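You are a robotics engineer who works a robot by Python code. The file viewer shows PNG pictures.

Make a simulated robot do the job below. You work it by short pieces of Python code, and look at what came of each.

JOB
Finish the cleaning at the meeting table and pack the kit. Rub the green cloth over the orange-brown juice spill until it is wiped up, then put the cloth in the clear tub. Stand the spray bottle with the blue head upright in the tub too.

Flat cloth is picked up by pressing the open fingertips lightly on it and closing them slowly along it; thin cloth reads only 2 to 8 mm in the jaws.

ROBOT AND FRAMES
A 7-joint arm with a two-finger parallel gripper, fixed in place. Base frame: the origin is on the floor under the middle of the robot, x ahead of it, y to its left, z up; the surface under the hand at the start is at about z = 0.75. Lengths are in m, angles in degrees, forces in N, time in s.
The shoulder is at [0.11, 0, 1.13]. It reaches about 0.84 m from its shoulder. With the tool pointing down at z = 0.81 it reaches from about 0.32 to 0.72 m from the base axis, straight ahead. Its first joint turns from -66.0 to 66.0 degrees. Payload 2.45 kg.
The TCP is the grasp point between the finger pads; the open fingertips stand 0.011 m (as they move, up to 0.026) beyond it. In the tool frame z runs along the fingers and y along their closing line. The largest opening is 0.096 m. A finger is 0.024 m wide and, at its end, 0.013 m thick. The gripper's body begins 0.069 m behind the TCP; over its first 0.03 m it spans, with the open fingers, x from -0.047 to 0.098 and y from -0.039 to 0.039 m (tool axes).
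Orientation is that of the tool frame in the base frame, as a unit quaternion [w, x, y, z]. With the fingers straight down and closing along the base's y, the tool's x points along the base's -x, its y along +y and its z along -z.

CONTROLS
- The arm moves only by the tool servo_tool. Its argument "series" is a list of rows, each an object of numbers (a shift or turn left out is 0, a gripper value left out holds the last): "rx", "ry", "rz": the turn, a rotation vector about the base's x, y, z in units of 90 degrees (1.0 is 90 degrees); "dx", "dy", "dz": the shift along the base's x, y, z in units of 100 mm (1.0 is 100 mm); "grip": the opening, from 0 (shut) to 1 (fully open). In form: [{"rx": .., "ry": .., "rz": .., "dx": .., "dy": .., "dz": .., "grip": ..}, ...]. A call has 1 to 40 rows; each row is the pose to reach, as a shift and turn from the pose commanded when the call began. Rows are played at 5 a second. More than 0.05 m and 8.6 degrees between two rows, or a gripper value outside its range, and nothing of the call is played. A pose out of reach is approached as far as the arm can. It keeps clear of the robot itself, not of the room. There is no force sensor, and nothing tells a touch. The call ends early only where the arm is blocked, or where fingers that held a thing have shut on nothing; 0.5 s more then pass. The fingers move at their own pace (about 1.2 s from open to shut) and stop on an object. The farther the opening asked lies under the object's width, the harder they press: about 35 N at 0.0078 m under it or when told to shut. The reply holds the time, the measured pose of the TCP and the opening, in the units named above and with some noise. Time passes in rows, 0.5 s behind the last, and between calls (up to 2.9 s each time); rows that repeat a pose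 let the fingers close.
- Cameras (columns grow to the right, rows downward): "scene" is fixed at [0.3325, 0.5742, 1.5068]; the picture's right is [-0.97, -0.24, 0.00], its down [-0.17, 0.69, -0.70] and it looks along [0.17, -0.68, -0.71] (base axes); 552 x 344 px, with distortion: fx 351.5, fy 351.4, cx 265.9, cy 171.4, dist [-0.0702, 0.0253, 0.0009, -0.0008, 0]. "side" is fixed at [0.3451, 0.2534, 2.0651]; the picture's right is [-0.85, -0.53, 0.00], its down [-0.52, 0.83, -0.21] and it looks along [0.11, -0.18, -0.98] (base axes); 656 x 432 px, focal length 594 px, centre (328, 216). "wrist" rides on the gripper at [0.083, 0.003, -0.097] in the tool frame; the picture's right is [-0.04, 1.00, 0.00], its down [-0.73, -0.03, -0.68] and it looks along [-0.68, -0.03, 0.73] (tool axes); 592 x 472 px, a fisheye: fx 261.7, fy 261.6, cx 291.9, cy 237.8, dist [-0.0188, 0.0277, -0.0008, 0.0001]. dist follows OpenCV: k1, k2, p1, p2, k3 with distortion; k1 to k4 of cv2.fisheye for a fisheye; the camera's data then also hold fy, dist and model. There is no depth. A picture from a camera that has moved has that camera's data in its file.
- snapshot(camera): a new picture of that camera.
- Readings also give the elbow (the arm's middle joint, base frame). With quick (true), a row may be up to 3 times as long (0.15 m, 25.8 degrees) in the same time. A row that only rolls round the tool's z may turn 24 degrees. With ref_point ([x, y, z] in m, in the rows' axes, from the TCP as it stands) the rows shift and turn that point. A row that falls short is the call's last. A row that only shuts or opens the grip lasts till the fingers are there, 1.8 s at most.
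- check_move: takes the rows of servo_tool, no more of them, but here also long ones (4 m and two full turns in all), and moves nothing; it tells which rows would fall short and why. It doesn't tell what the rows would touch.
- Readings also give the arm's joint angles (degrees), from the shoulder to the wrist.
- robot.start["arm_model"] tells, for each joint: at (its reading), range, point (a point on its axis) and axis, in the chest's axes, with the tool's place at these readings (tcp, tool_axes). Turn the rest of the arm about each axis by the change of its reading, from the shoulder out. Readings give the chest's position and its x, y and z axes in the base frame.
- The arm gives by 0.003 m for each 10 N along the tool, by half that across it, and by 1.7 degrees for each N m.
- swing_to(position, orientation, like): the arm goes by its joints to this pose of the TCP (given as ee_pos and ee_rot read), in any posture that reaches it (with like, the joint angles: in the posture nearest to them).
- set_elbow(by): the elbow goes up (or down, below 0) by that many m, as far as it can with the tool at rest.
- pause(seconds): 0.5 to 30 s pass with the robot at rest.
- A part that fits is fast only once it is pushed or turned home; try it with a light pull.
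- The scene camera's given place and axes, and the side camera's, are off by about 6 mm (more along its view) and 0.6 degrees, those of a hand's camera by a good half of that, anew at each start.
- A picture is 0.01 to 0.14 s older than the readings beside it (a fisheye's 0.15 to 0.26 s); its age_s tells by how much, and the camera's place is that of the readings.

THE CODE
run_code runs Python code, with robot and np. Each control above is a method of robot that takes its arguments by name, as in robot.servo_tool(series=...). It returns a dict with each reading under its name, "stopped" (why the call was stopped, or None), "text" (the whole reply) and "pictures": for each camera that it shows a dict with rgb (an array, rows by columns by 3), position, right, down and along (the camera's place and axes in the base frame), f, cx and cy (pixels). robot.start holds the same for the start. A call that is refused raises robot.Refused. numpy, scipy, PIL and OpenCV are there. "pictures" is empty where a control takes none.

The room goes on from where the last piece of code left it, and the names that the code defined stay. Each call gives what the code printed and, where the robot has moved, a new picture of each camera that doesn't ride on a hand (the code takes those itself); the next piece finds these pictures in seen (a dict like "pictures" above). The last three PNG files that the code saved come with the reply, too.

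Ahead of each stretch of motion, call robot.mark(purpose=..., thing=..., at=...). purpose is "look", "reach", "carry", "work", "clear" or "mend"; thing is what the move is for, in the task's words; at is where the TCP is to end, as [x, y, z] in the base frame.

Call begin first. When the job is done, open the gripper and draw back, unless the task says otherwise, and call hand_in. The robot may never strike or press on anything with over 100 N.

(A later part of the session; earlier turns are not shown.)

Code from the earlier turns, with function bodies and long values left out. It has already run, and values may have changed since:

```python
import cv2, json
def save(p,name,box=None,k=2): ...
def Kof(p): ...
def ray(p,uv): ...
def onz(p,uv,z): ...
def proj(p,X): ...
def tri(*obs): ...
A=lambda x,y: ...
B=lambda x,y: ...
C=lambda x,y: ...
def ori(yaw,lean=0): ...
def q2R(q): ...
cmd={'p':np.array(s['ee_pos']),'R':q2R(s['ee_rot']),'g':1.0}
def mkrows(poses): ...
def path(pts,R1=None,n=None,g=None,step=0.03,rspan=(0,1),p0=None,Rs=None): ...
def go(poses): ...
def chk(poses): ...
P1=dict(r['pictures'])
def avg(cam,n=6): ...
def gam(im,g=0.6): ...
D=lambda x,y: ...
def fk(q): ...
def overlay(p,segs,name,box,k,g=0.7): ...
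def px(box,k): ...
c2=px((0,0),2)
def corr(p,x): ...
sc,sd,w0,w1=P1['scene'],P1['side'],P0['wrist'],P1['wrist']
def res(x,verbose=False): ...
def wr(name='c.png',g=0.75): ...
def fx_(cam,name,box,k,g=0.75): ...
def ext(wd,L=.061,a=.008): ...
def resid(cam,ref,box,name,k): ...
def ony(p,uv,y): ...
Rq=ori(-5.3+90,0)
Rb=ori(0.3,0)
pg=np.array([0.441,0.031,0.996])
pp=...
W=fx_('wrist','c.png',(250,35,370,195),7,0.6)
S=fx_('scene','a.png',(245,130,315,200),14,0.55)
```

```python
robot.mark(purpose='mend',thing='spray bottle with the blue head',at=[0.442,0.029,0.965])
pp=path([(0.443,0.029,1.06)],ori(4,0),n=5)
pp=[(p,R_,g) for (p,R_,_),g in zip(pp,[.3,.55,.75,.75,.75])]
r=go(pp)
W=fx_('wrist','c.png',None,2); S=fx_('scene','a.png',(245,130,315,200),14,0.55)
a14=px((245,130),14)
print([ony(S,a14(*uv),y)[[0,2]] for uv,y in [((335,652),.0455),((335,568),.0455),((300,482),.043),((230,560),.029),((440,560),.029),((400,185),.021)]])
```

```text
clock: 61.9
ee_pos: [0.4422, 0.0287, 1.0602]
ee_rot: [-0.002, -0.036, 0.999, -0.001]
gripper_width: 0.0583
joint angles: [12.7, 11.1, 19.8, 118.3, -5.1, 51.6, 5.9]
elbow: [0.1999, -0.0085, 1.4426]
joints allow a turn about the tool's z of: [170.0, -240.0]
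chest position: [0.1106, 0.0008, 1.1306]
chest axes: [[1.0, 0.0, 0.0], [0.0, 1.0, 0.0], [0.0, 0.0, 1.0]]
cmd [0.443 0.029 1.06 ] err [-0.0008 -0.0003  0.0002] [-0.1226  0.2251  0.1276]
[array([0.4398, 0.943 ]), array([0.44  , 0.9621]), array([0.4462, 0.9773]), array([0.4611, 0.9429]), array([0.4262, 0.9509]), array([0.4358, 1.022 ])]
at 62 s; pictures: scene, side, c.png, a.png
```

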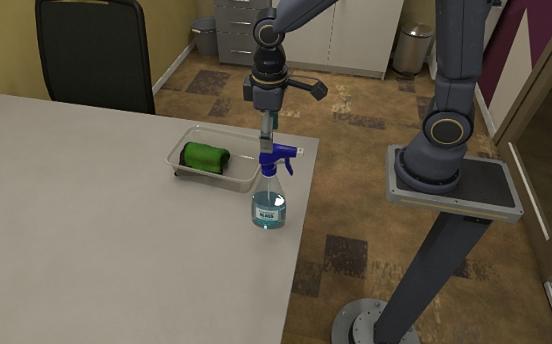

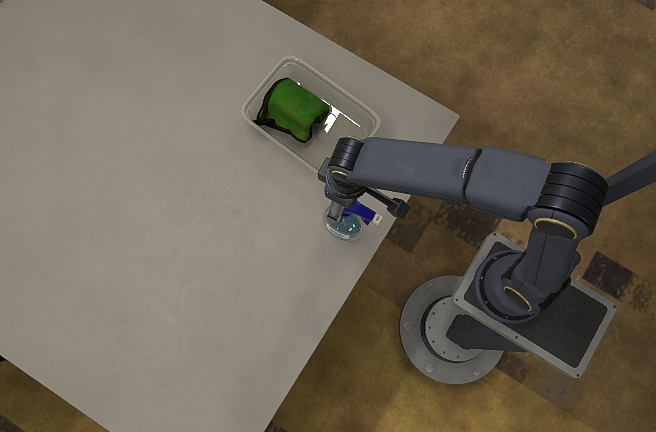

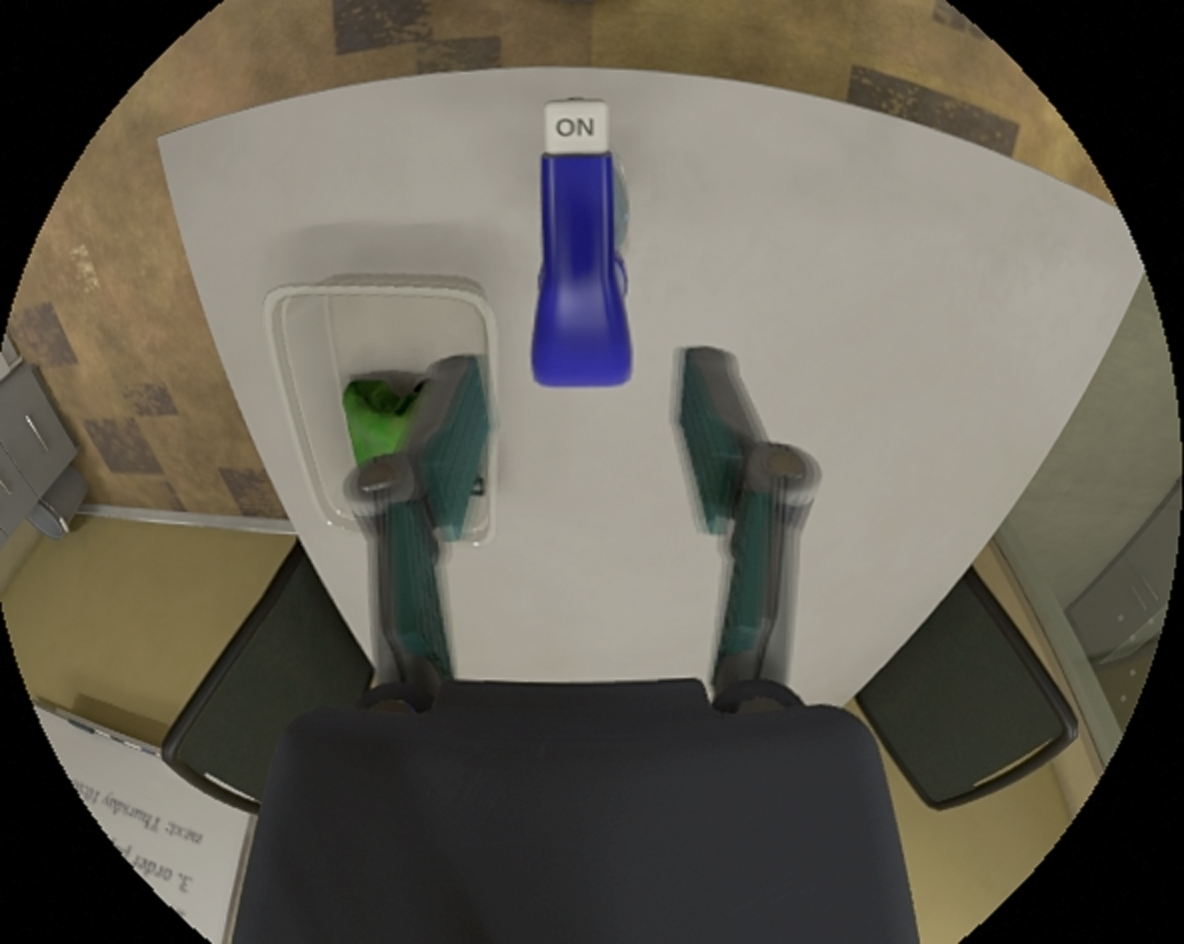

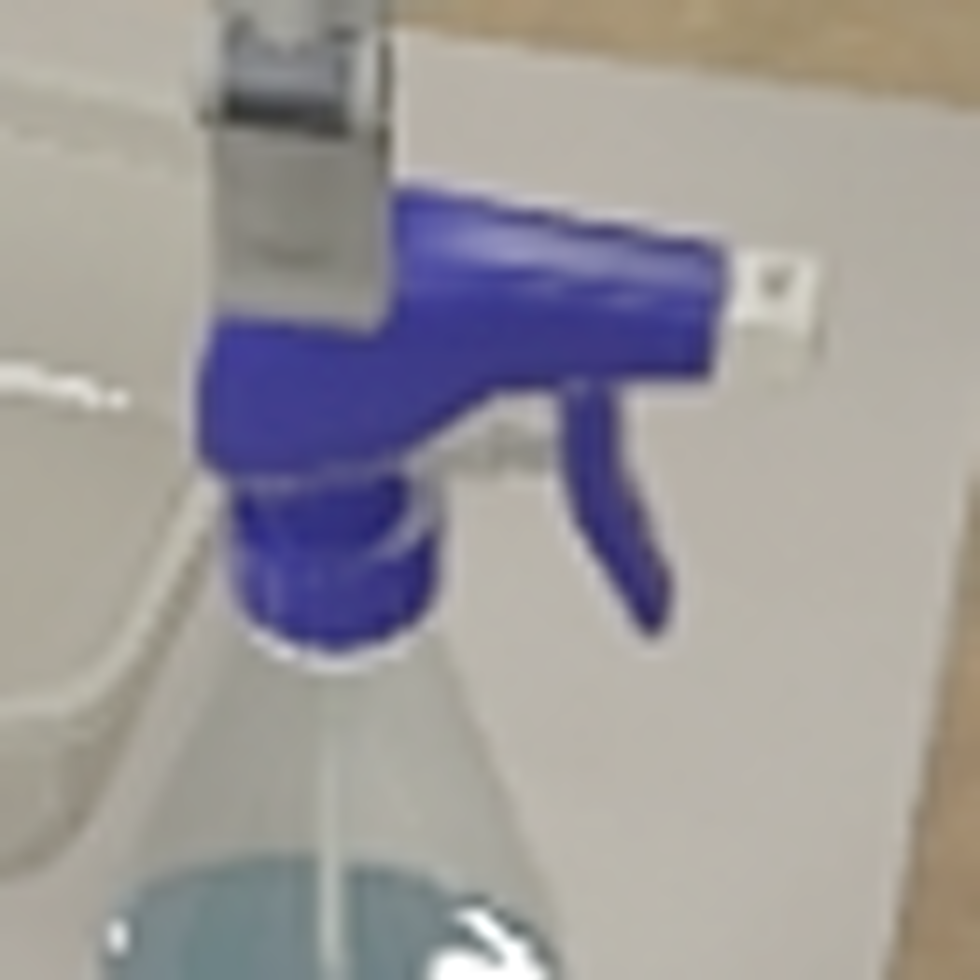

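```python
print('nozzle',tri((W,c2(576,127)),(S,a14(776,287))))
print([onz(W,c2(*uv),z) for uv,z in [((532,360),1.008),((632,356),1.008),((582,386),1.012),((541,200),1.016),((613,200),1.016),((539,283),.955),((627,280),.955)]])
Rm_=q2R(r['ee_rot']); pm_=np.array(r['ee_pos'])
for uv,xx in [((513,350),.0117),((640,345),.0117),((497,457),.0117),((667,453),.0117),((508,531),-.0117),((660,527),-.0117),((570,681),.02),((570,681),.0)]:
    o,d=ray(W,c2(*uv)); o=Rm_.inv().apply(o-pm_); d=Rm_.inv().apply(d); print(uv,o+d*(xx-o[0])/d[0])
```

```text
nozzle (array([0.3764, 0.0266, 1.0181]), [0.0002, 0.0002])
[array([0.4508, 0.0141, 1.008 ]), array([0.4482, 0.0462, 1.008 ]), array([0.4579, 0.0305, 1.012 ]), array([0.3964, 0.0179, 1.016 ]), array([0.3958, 0.0367, 1.016 ]), array([0.4446, 0.0122, 0.955 ]), array([0.4421, 0.0476, 0.955 ])]
(513, 350) [ 0.0117 -0.0158  0.0239]
(640, 345) [0.0117 0.017  0.0242]
(497, 457) [ 0.0117 -0.0141 -0.0188]
(667, 453) [ 0.0117  0.0186 -0.019 ]
(508, 531) [-0.0117 -0.0154 -0.0172]
(660, 527) [-0.0117  0.0189 -0.0171]
(570, 681) [ 0.02    0.0016 -0.0688]
(570, 681) [ 0.      0.0002 -0.0596]
at 62 s; pictures: none, as the robot has not moved
```

```python
Rb=ori(2.8,0); pg=np.array([0.4438,0.030,0.9685])
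robot.mark(purpose='mend',thing='spray bottle with the blue head',at=[float(v) for v in pg])
r=go(path([pg],Rb,n=7,g=0.65)+[(pg,Rb,0.0),(pg,Rb,0.0)])
Wg=wr('b.png'); rg=r
S=fx_('scene','a.png',(220,60,340,240),6)
```

```text
clock: 64.9
ee_pos: [0.445, 0.0312, 0.9686]
ee_rot: [0.0, -0.024, 1.0, 0.0]
gripper_width: 0.0345
joint angles: [8.7, 23.1, 16.2, 124.0, -11.2, 34.4, 12.9]
elbow: [0.2566, -0.0126, 1.4168]
joints allow a turn about the tool's z of: [220.0, -230.0]
chest position: [0.1106, 0.0008, 1.1306]
chest axes: [[1.0, 0.0, 0.0], [0.0, 1.0, 0.0], [0.0, 0.0, 1.0]]
cmd [0.4438 0.03   0.9685] err [0.0012 0.0012 0.0001] [ 0.      0.     -0.0503]
at 65 s; pictures: scene, side, b.png, a.png
```

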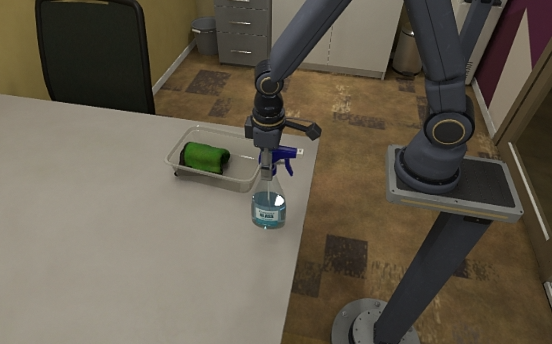

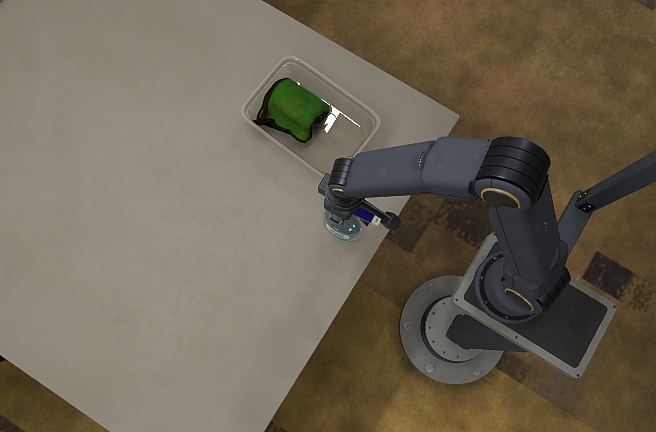

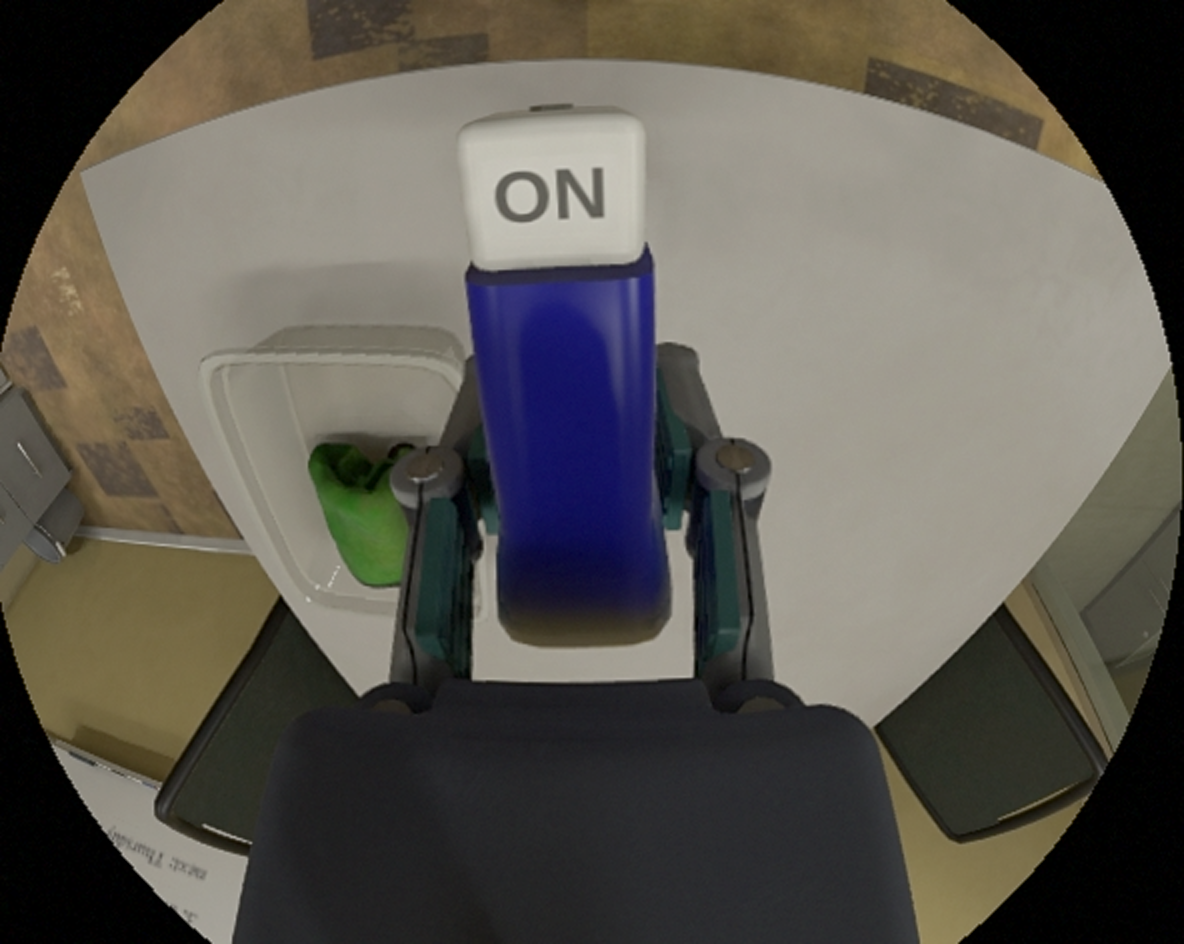

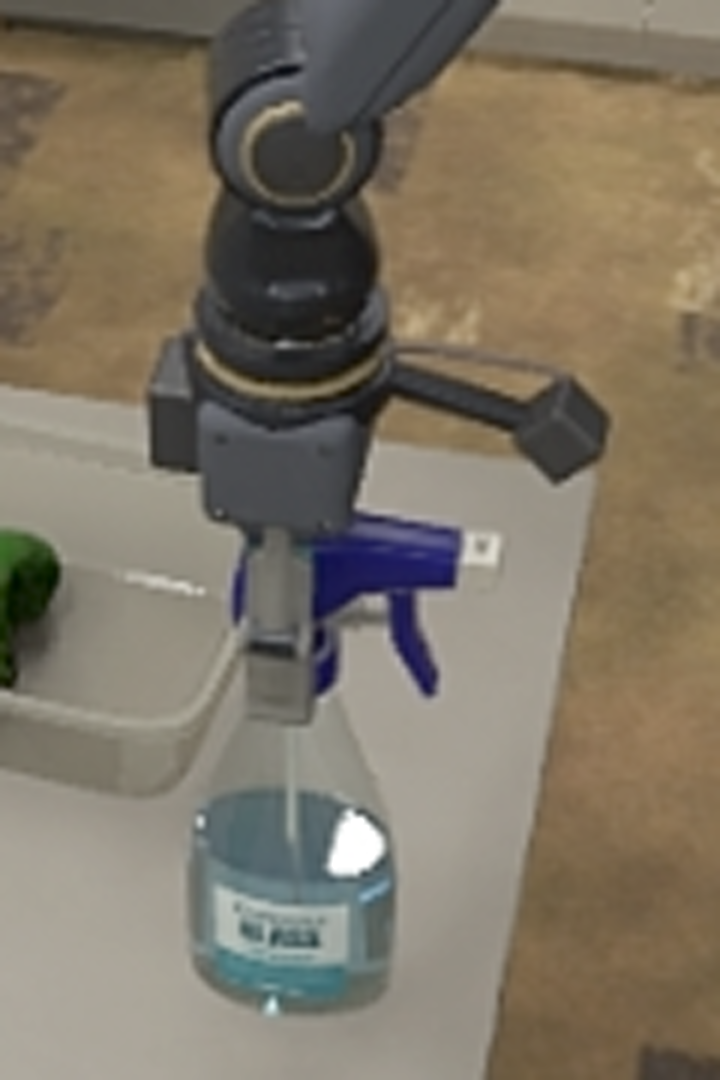

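```python
robot.mark(purpose='carry',thing='spray bottle with the blue head',at=[0.563,-0.127,0.97])
cmd['g']=0.0
r=go(path([pg+[0,0,0.015]],n=4,g=0.0))
W=wr()
def noz(p):
    im=p['rgb'].astype(int); m=(im[...,2]>im[...,0]+25)&(im[...,2]>im[...,1]+25); m[:,:200]=0; m[:,360:]=0
    ys,xs=np.nonzero(m); return m.sum(),round(xs.mean(),2),round(ys.mean(),2),np.nonzero(m[:,280])[0].min(),m[160].sum()
print(noz(Wg),noz(W))
S=fx_('scene','a.png',(220,60,340,240),6)
```

```text
clock: 66.1
ee_pos: [0.4446, 0.0308, 0.9846]
ee_rot: [0.0, -0.024, 1.0, 0.0]
gripper_width: 0.0345
joint angles: [9.5, 20.8, 17.0, 123.3, -9.9, 37.2, 11.7]
elbow: [0.2475, -0.016, 1.4233]
joints allow a turn about the tool's z of: [220.0, -230.0]
chest position: [0.1106, 0.0008, 1.1306]
chest axes: [[1.0, 0.0, 0.0], [0.0, 1.0, 0.0], [0.0, 0.0, 1.0]]
cmd [0.4438 0.03   0.9835] err [0.0008 0.0008 0.0011] [ 0.      0.     -0.0503]
(np.int64(12511), np.float64(285.86), np.float64(211.12), np.int64(140), np.int64(91)) (np.int64(12853), np.float64(285.84), np.float64(212.68), np.int64(140), np.int64(91))
at 66 s; pictures: scene, side, c.png, a.png
```

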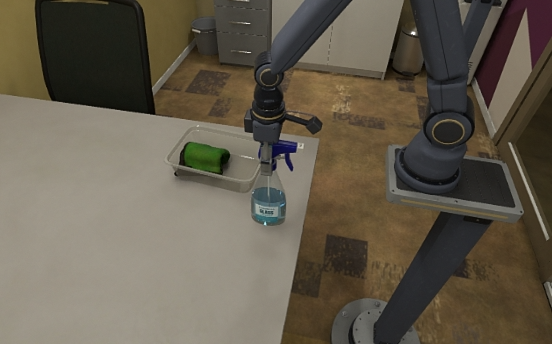

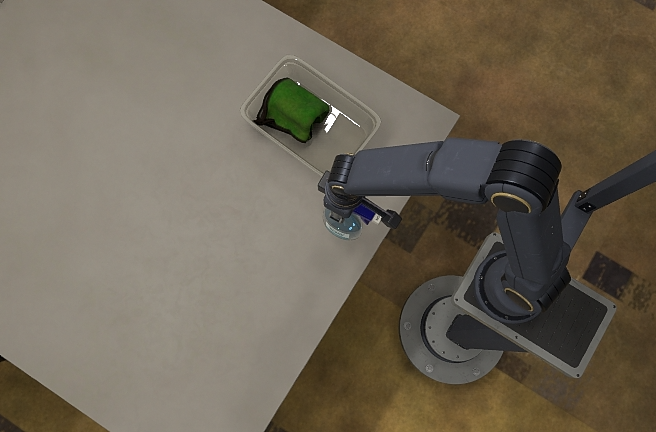

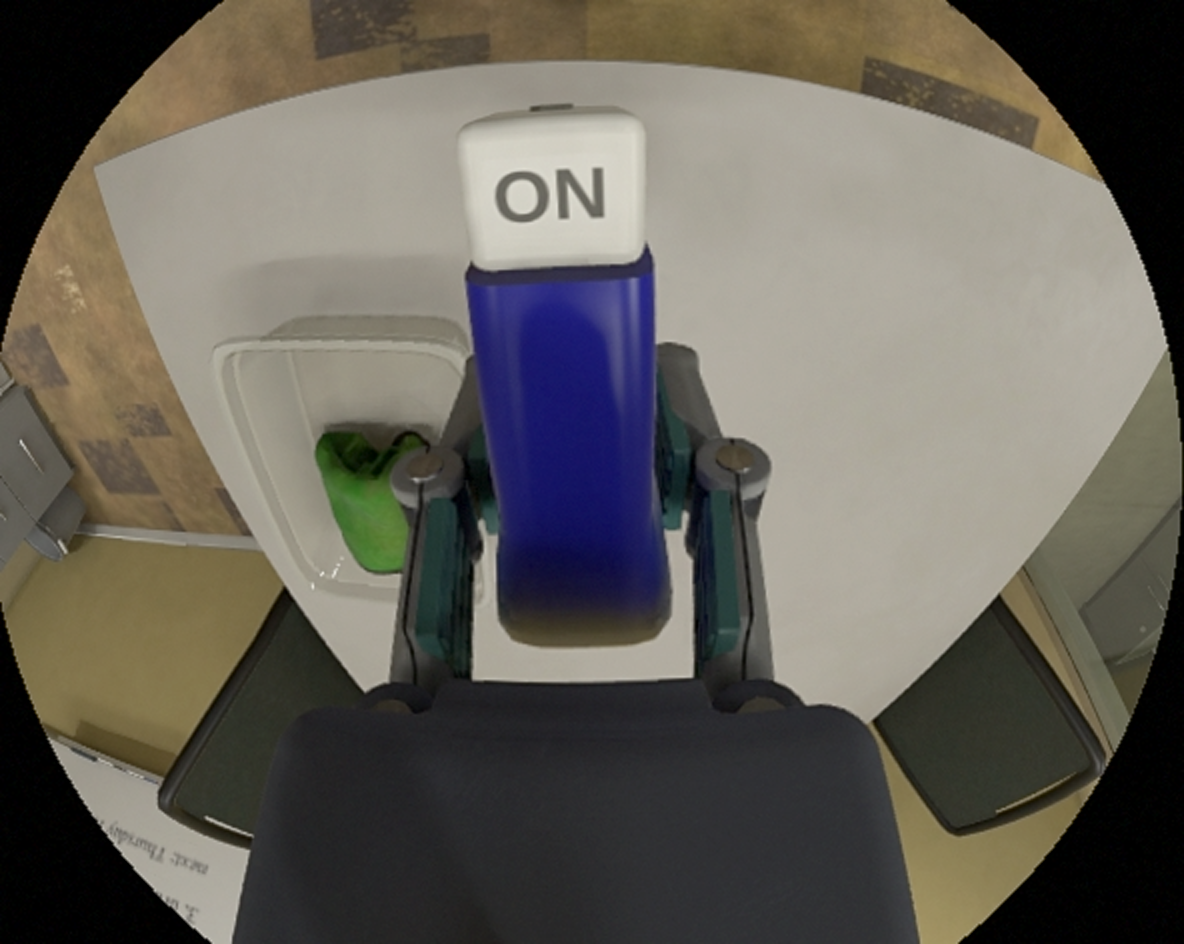

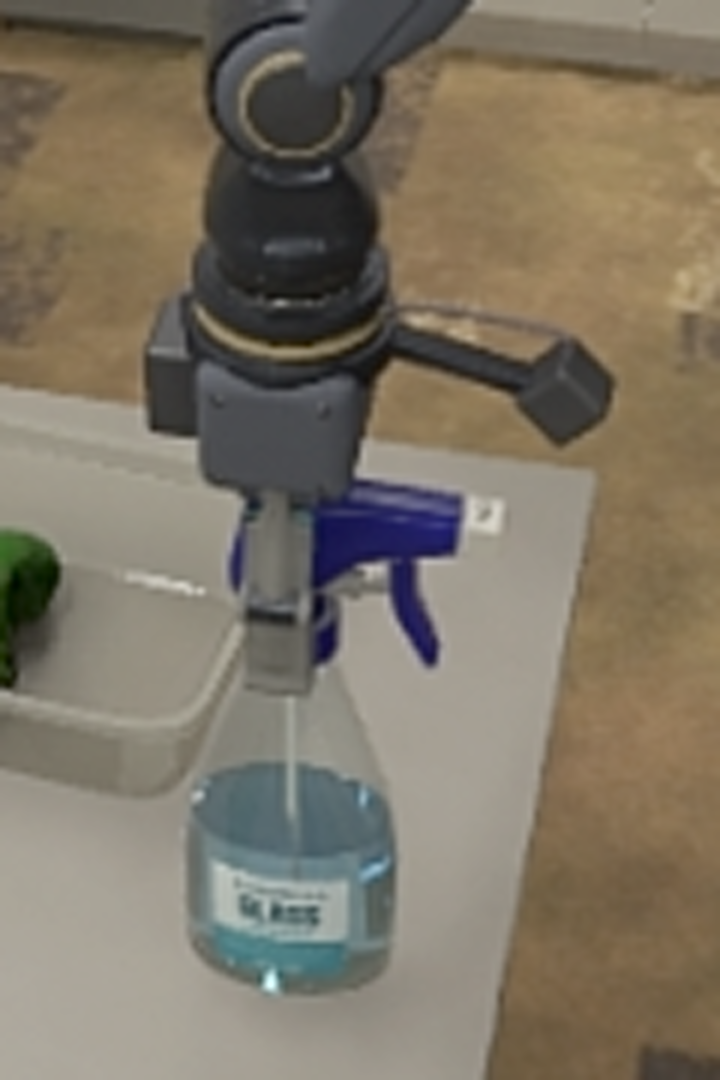

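```python
Rq=ori(83.5,0)
pp=path([(0.446,0.028,1.04),(0.472,-0.005,1.072),(0.54,-0.098,1.074),(0.561,-0.125,1.055),(0.563,-0.127,1.02)],Rq,n=24,g=0.0,rspan=(0.08,0.88))
r=go(pp)
W=wr(); print(noz(W)); S=fx_('scene','a.png',(150,50,310,210),6); Sd=fx_('side','b.png',(220,30,400,200),6)
```

```text
clock: 71.3
ee_pos: [0.5631, -0.1247, 1.0202]
ee_rot: [0.001, -0.664, 0.748, 0.0]
gripper_width: 0.0345
joint angles: [33.4, 37.5, 26.4, 88.6, -18.6, 58.2, -85.0]
elbow: [0.2957, -0.1098, 1.3688]
joints allow a turn about the tool's z of: [310.0, -110.0]
chest position: [0.1107, 0.0008, 1.1306]
chest axes: [[1.0, 0.0, -0.0001], [0.0, 1.0, 0.0], [0.0001, 0.0, 1.0]]
cmd [ 0.563 -0.127  1.02 ] err [0.0001 0.0023 0.0002] [ 0.0763 -0.0855 -0.309 ]
(np.int64(12873), np.float64(281.95), np.float64(213.56), np.int64(140), np.int64(92))
at 71 s; pictures: scene, side, c.png, a.png, b.png
```

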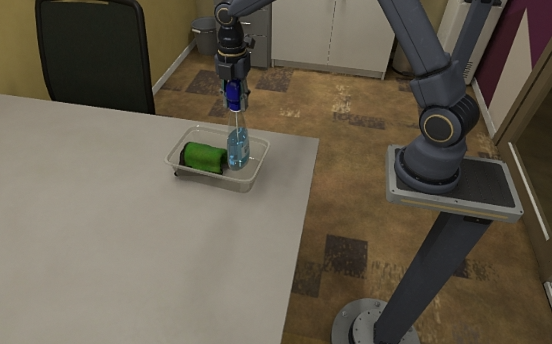

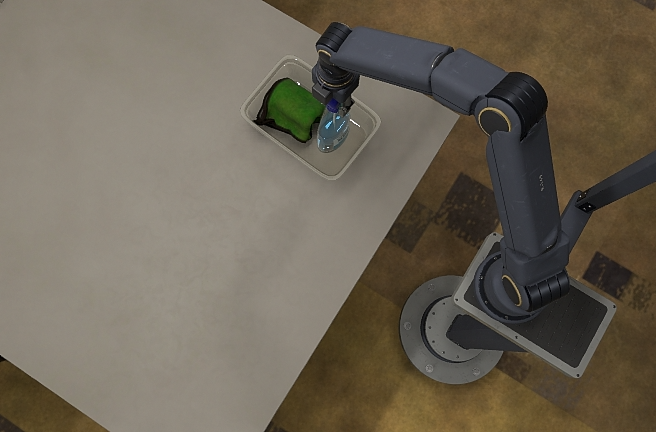

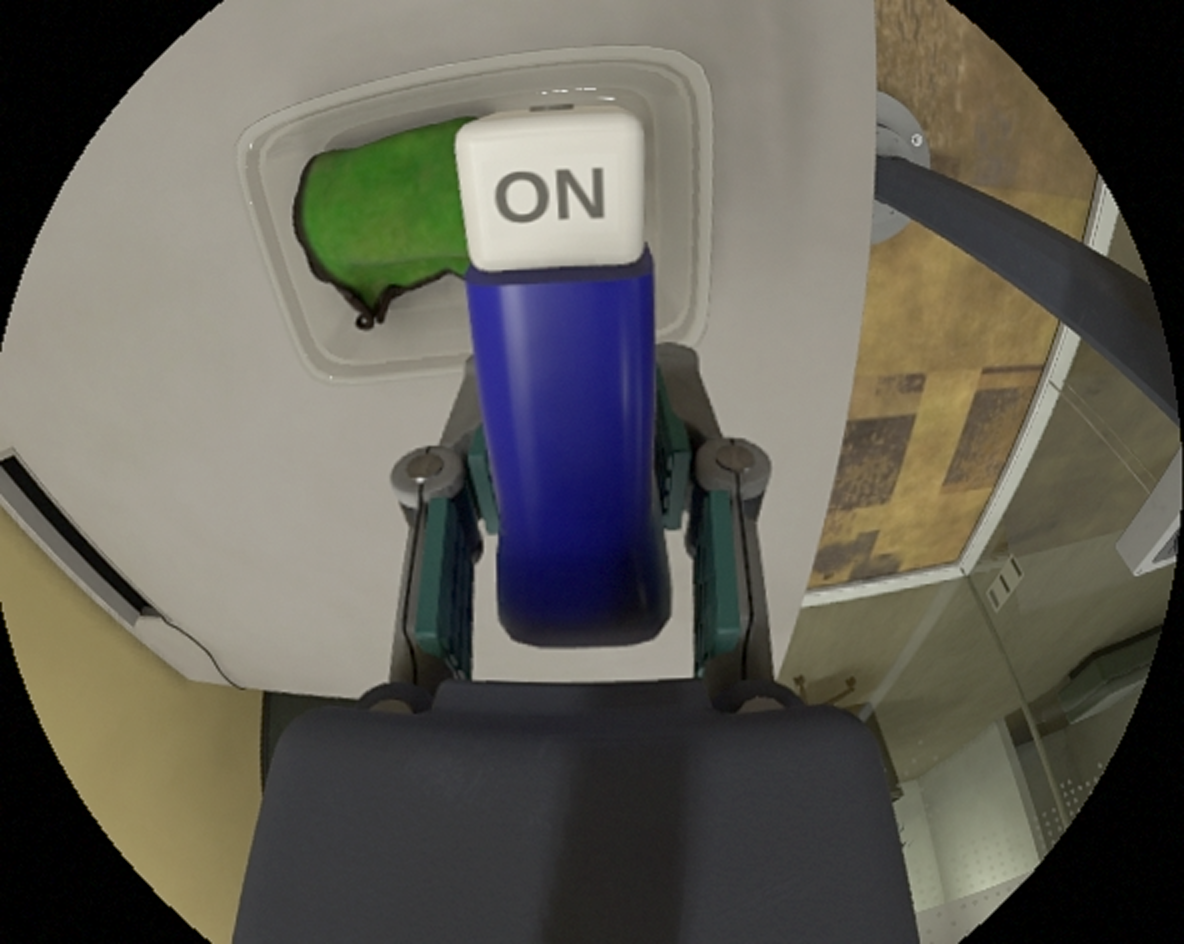

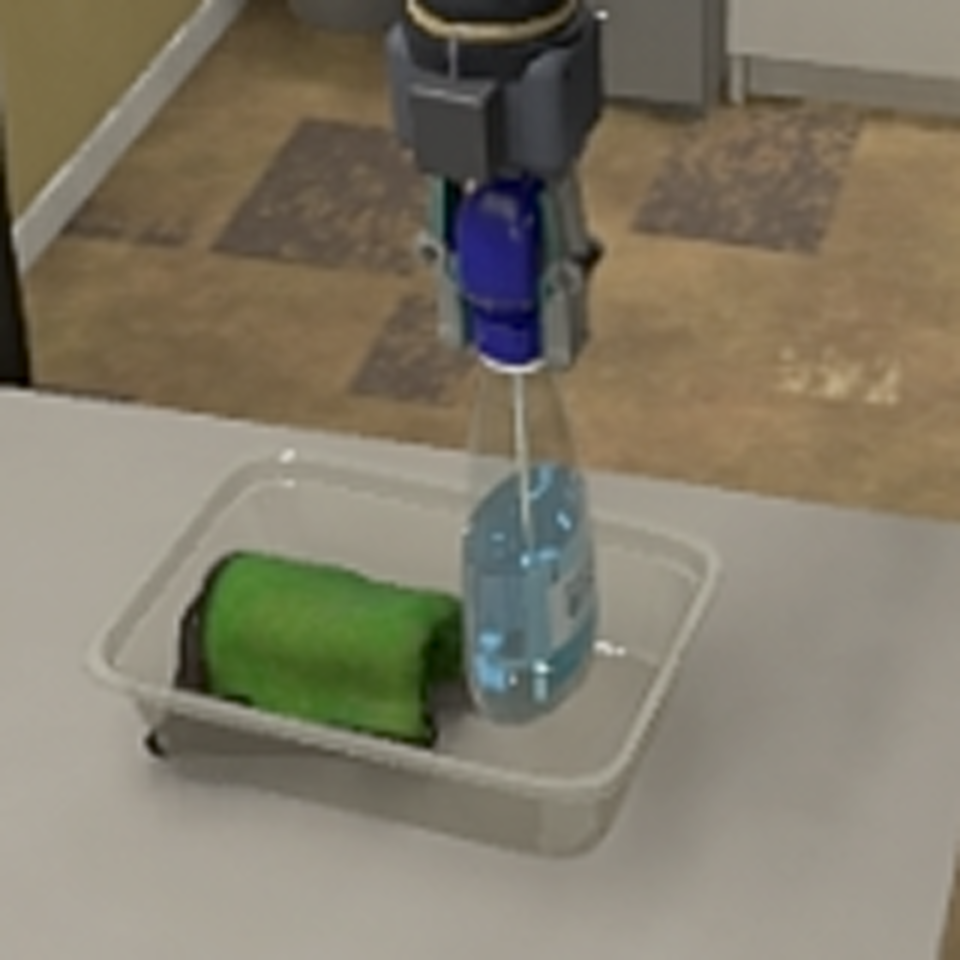

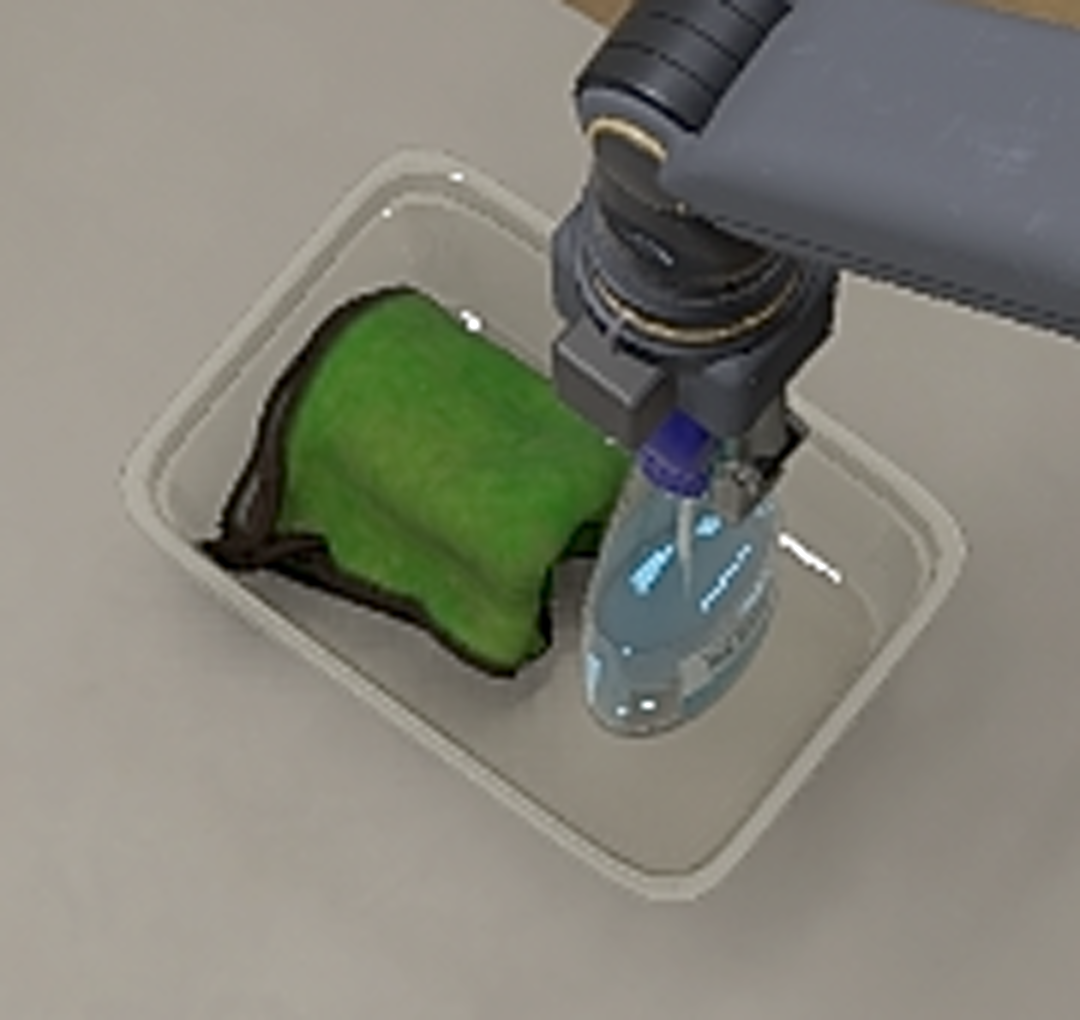

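```python
robot.mark(purpose='carry',thing='spray bottle with the blue head',at=[0.563,-0.128,0.969])
r=go(path([(0.563,-0.128,0.969)],n=7,g=0.0))
print(fk(r['joint angles'])[1])
W=wr(); print(noz(W)); S=fx_('scene','a.png',(150,50,310,210),6); Sd=fx_('side','b.png',(220,30,400,200),6)
```

```text
clock: 73.3
ee_pos: [0.5639, -0.1276, 0.9724]
ee_rot: [0.001, -0.664, 0.748, -0.002]
gripper_width: 0.0345
joint angles: [32.3, 41.9, 24.5, 90.9, -20.7, 51.7, -83.5]
elbow: [0.3147, -0.1137, 1.3528]
joints allow a turn about the tool's z of: [310.0, -110.0]
chest position: [0.1105, 0.0008, 1.1306]
chest axes: [[1.0, 0.0, 0.0001], [0.0, 1.0, 0.0], [-0.0001, 0.0, 1.0]]
cmd [ 0.563 -0.128  0.969] err [0.0009 0.0004 0.0034] [-0.0947 -0.2381 -0.309 ]
[ 0.5645 -0.1263  0.9732]
(np.int64(12790), np.float64(281.72), np.float64(213.49), np.int64(140), np.int64(91))
at 73 s; pictures: scene, side, c.png, a.png, b.png
```

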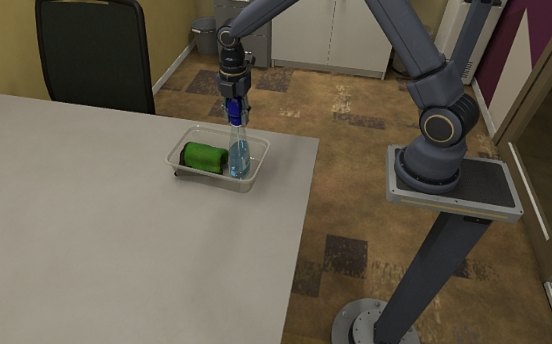

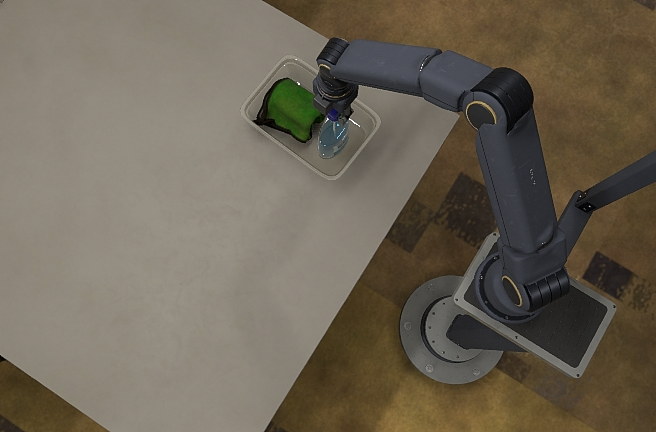

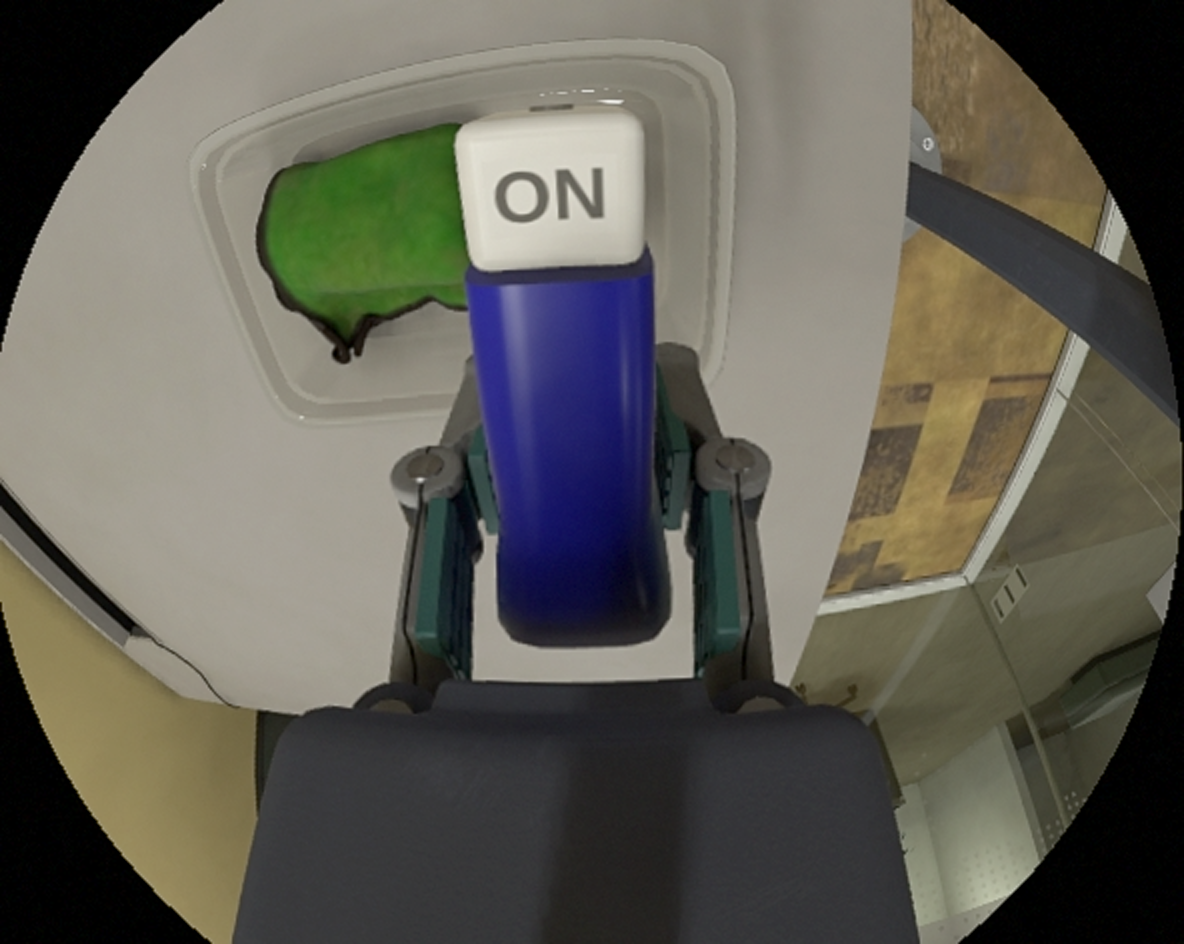

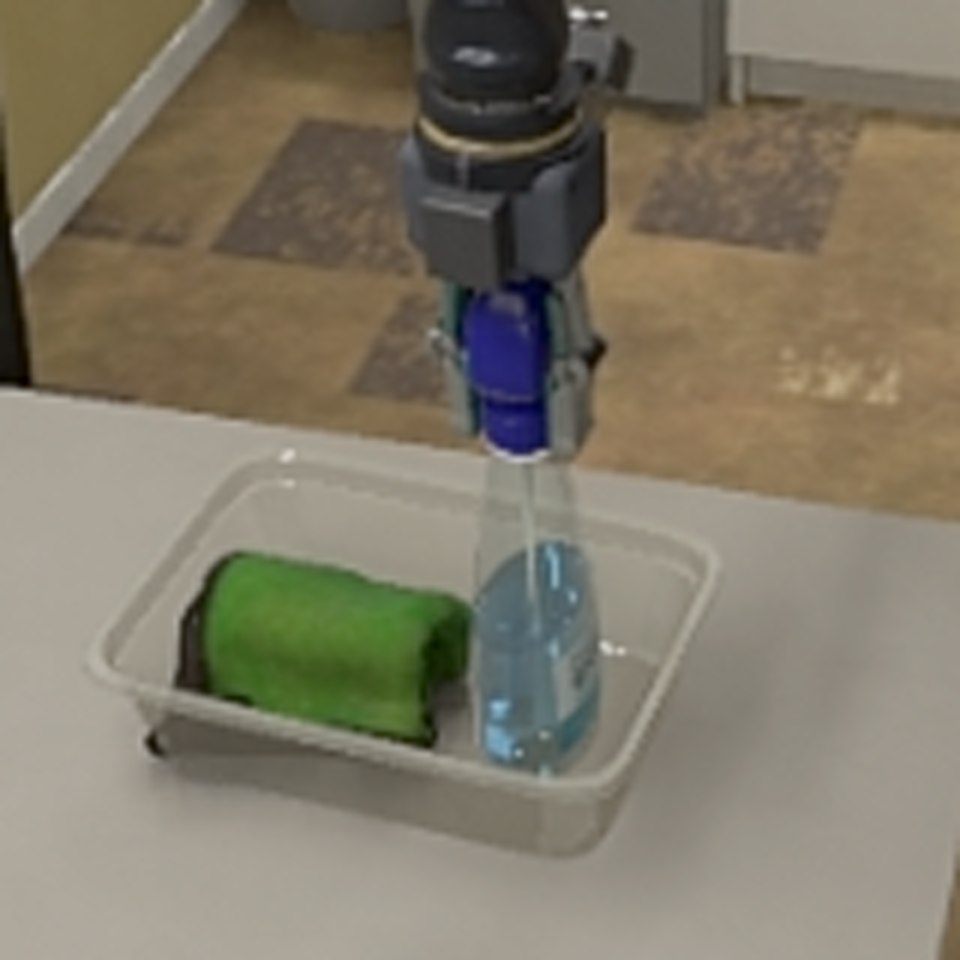

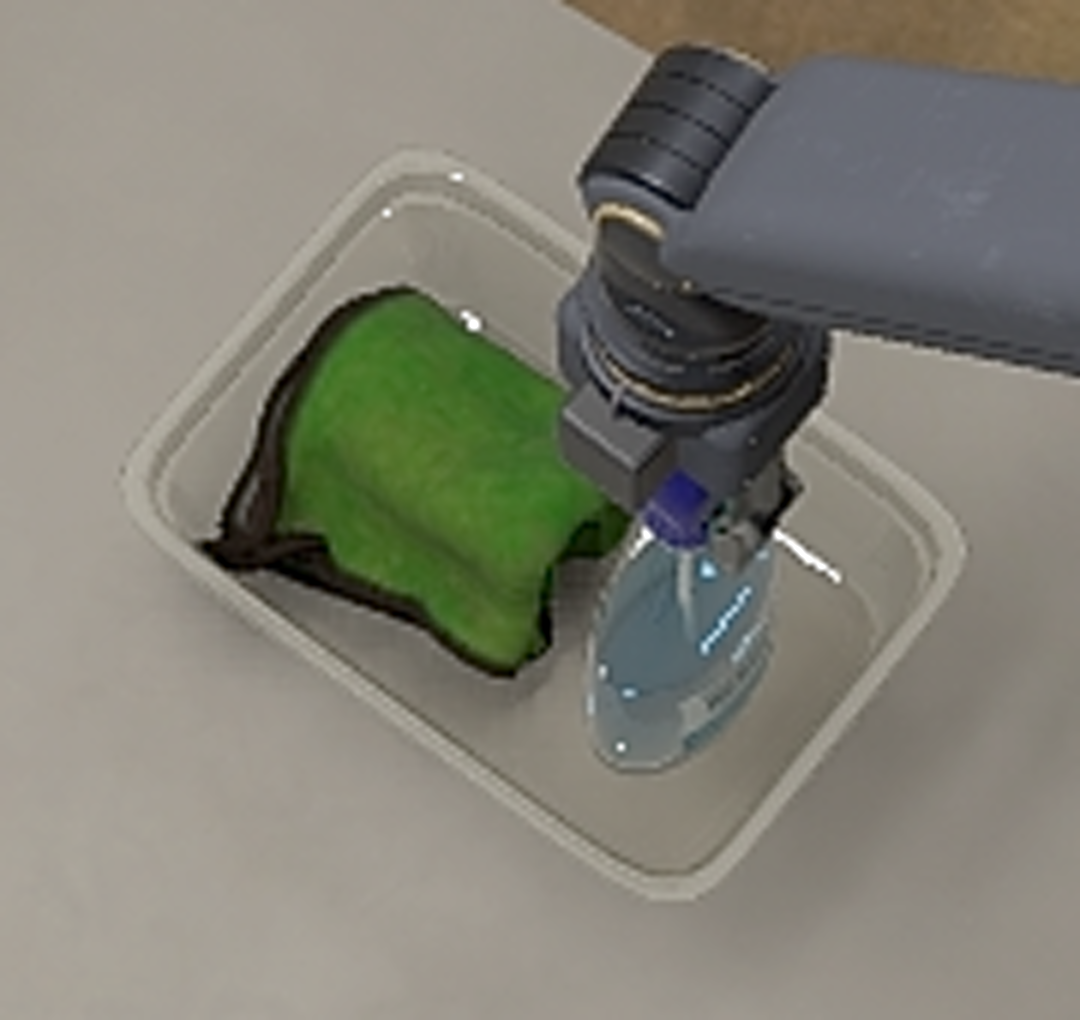

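```python
robot.mark(purpose='clear',thing='spray bottle with the blue head',at=[0.49,-0.135,1.14])
r=go([(cmd['p'].copy(),Rq,1.0)])
if r['gripper_width']>0.08:
    r=go(path([(0.563,-0.128,1.065),(0.54,-0.13,1.118),(0.49,-0.135,1.14)],n=10))
W=wr(); S=fx_('scene','a.png',(150,50,310,210),6); Sd=fx_('side','b.png',(160,30,440,370),3)
```

```text
clock: 74.8
ee_pos: [0.563, -0.1268, 0.9693]
ee_rot: [0.0, -0.664, 0.748, -0.001]
gripper_width: 0.096
joint angles: [32.3, 42.1, 24.4, 91.2, -20.9, 51.3, -83.5]
elbow: [0.316, -0.1144, 1.3502]
joints allow a turn about the tool's z of: [310.0, -110.0]
chest position: [0.1106, 0.0008, 1.1306]
chest axes: [[1.0, 0.0, 0.0], [0.0, 1.0, 0.0], [0.0, 0.0, 1.0]]
cmd [ 0.563 -0.128  0.969] err [0.     0.0012 0.0003] [-0.0855 -0.0763 -0.309 ]
clock: 77.2
ee_pos: [0.4903, -0.1353, 1.1417]
ee_rot: [0.001, -0.664, 0.748, -0.002]
gripper_width: 0.096
joint angles: [42.7, 17.3, 29.2, 94.2, -8.9, 70.6, -94.8]
elbow: [0.2054, -0.0714, 1.4309]
joints allow a turn about the tool's z of: [280.0, -80.0]
chest position: [0.1106, 0.0008, 1.1306]
chest axes: [[1.0, 0.0, 0.0], [0.0, 1.0, 0.0], [0.0, 0.0, 1.0]]
cmd [ 0.49  -0.135  1.14 ] err [ 0.0003 -0.0003  0.0017] [-0.0947 -0.2381 -0.309 ]
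at 77 s; pictures: scene, side, c.png, a.png, b.png
```

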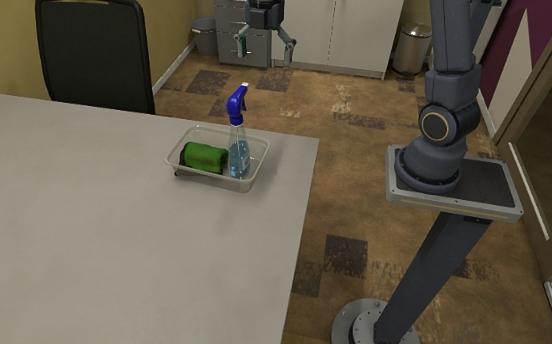

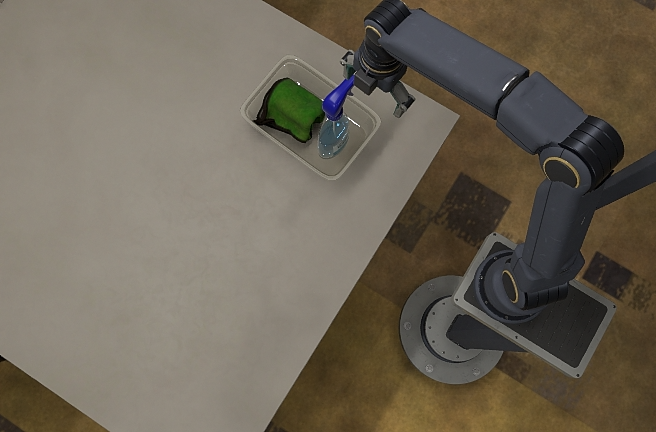

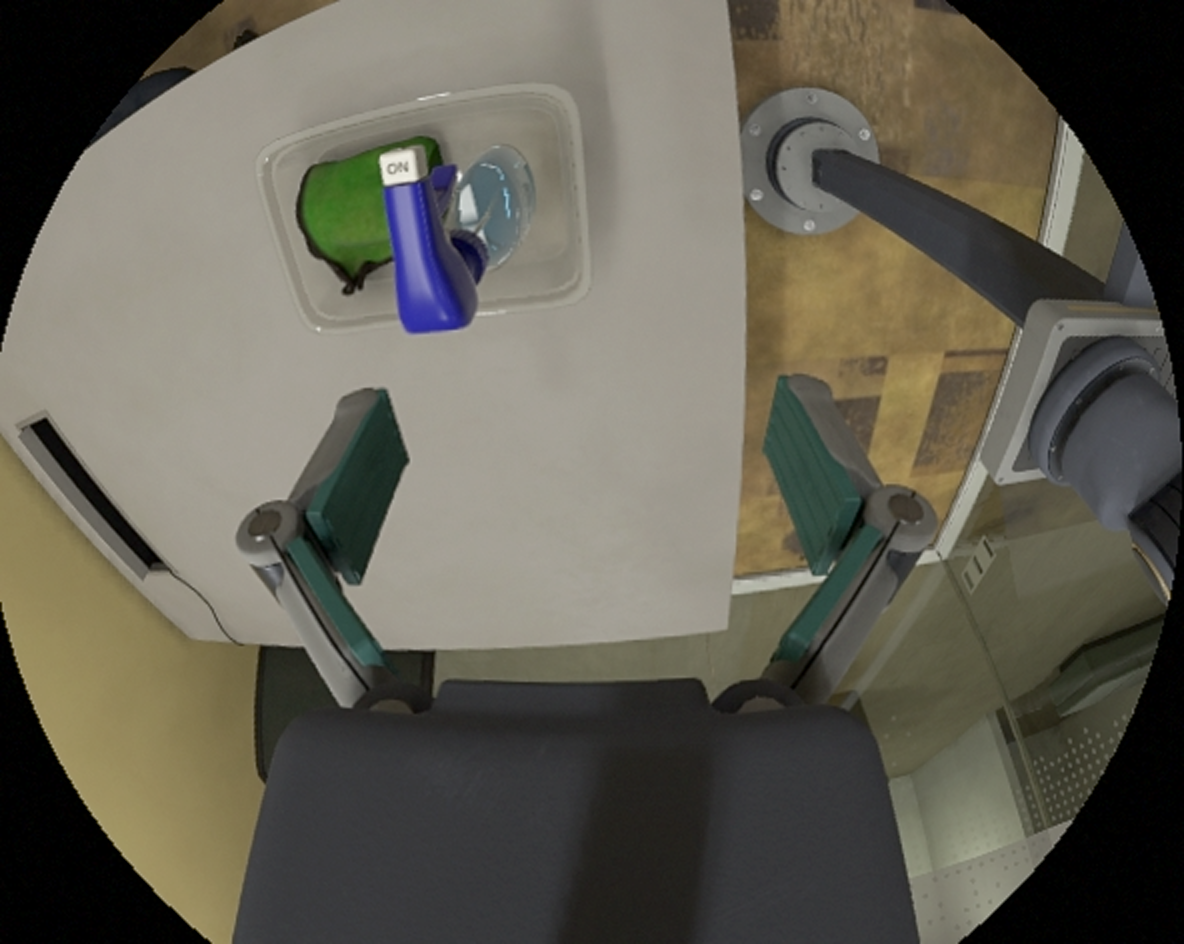

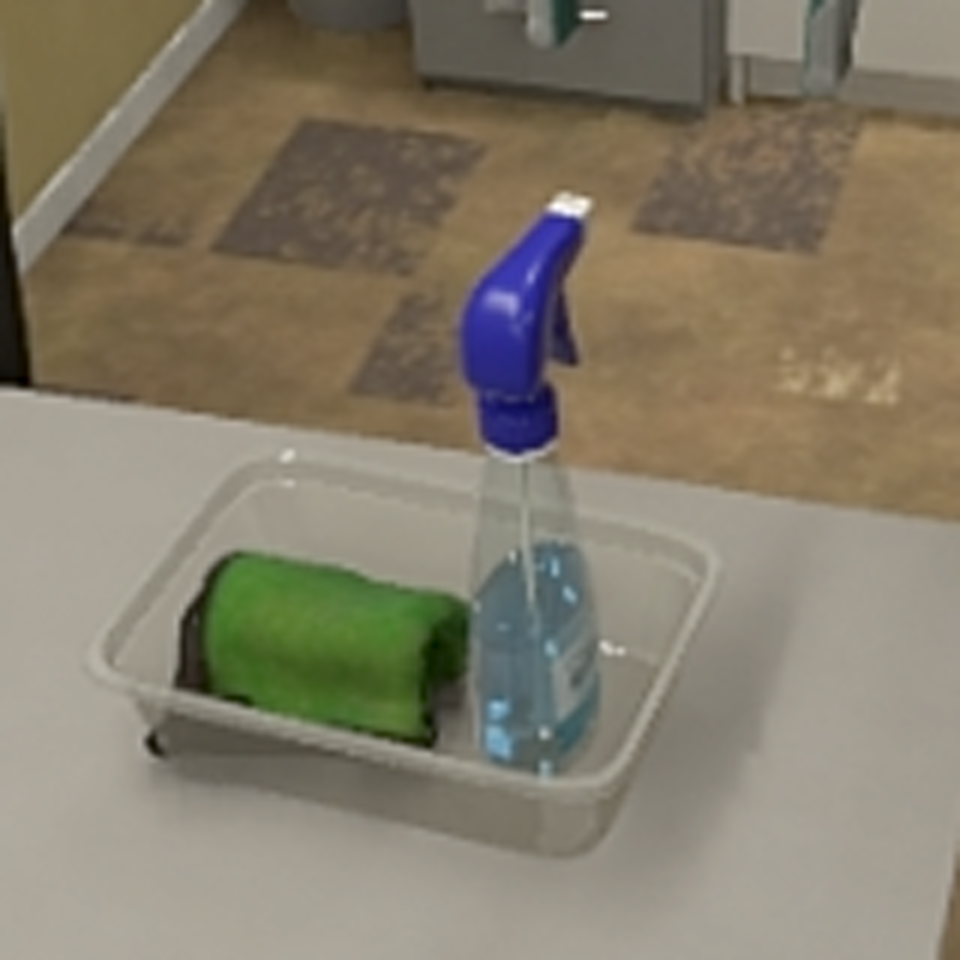

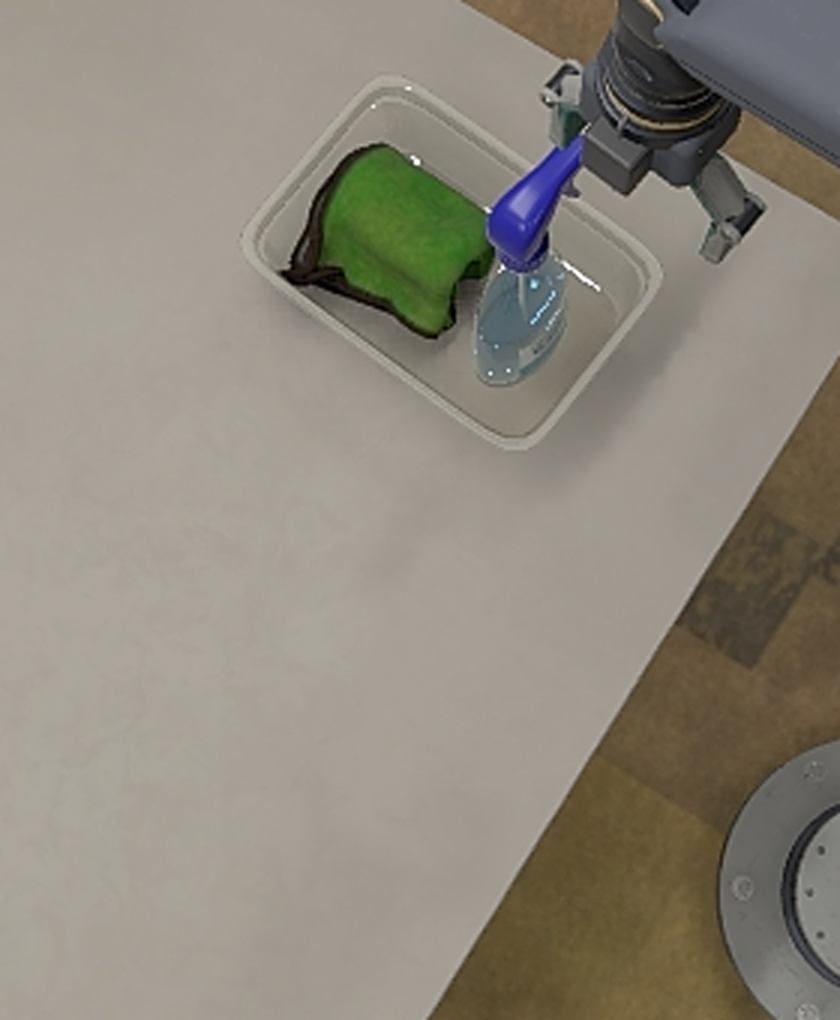

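```python
resid('scene',P1['scene'],(130,255,290,344),'a.png',4)
p=avg('side',12)['rgb'].astype(float); o=P1['side']['rgb'].astype(float)
m=np.zeros(p.shape[:2],bool); m[290:340,225:275]=(o[290:340,225:275,0]-o[290:340,225:275,2])>60
ring=cv2.dilate(m.astype(np.uint8),np.ones((41,41)))>cv2.dilate(m.astype(np.uint8),np.ones((21,21)))
print('before',o[m].mean(0),o[ring].mean(0),'after',p[m].mean(0),p[ring].mean(0))
```

```text
before [144.7368  97.568   54.5491] [133.2358 126.9415 116.2942] after [142.6965 135.9383 124.3829] [142.5919 135.8512 124.2854]
at 77 s; pictures: a.png
```

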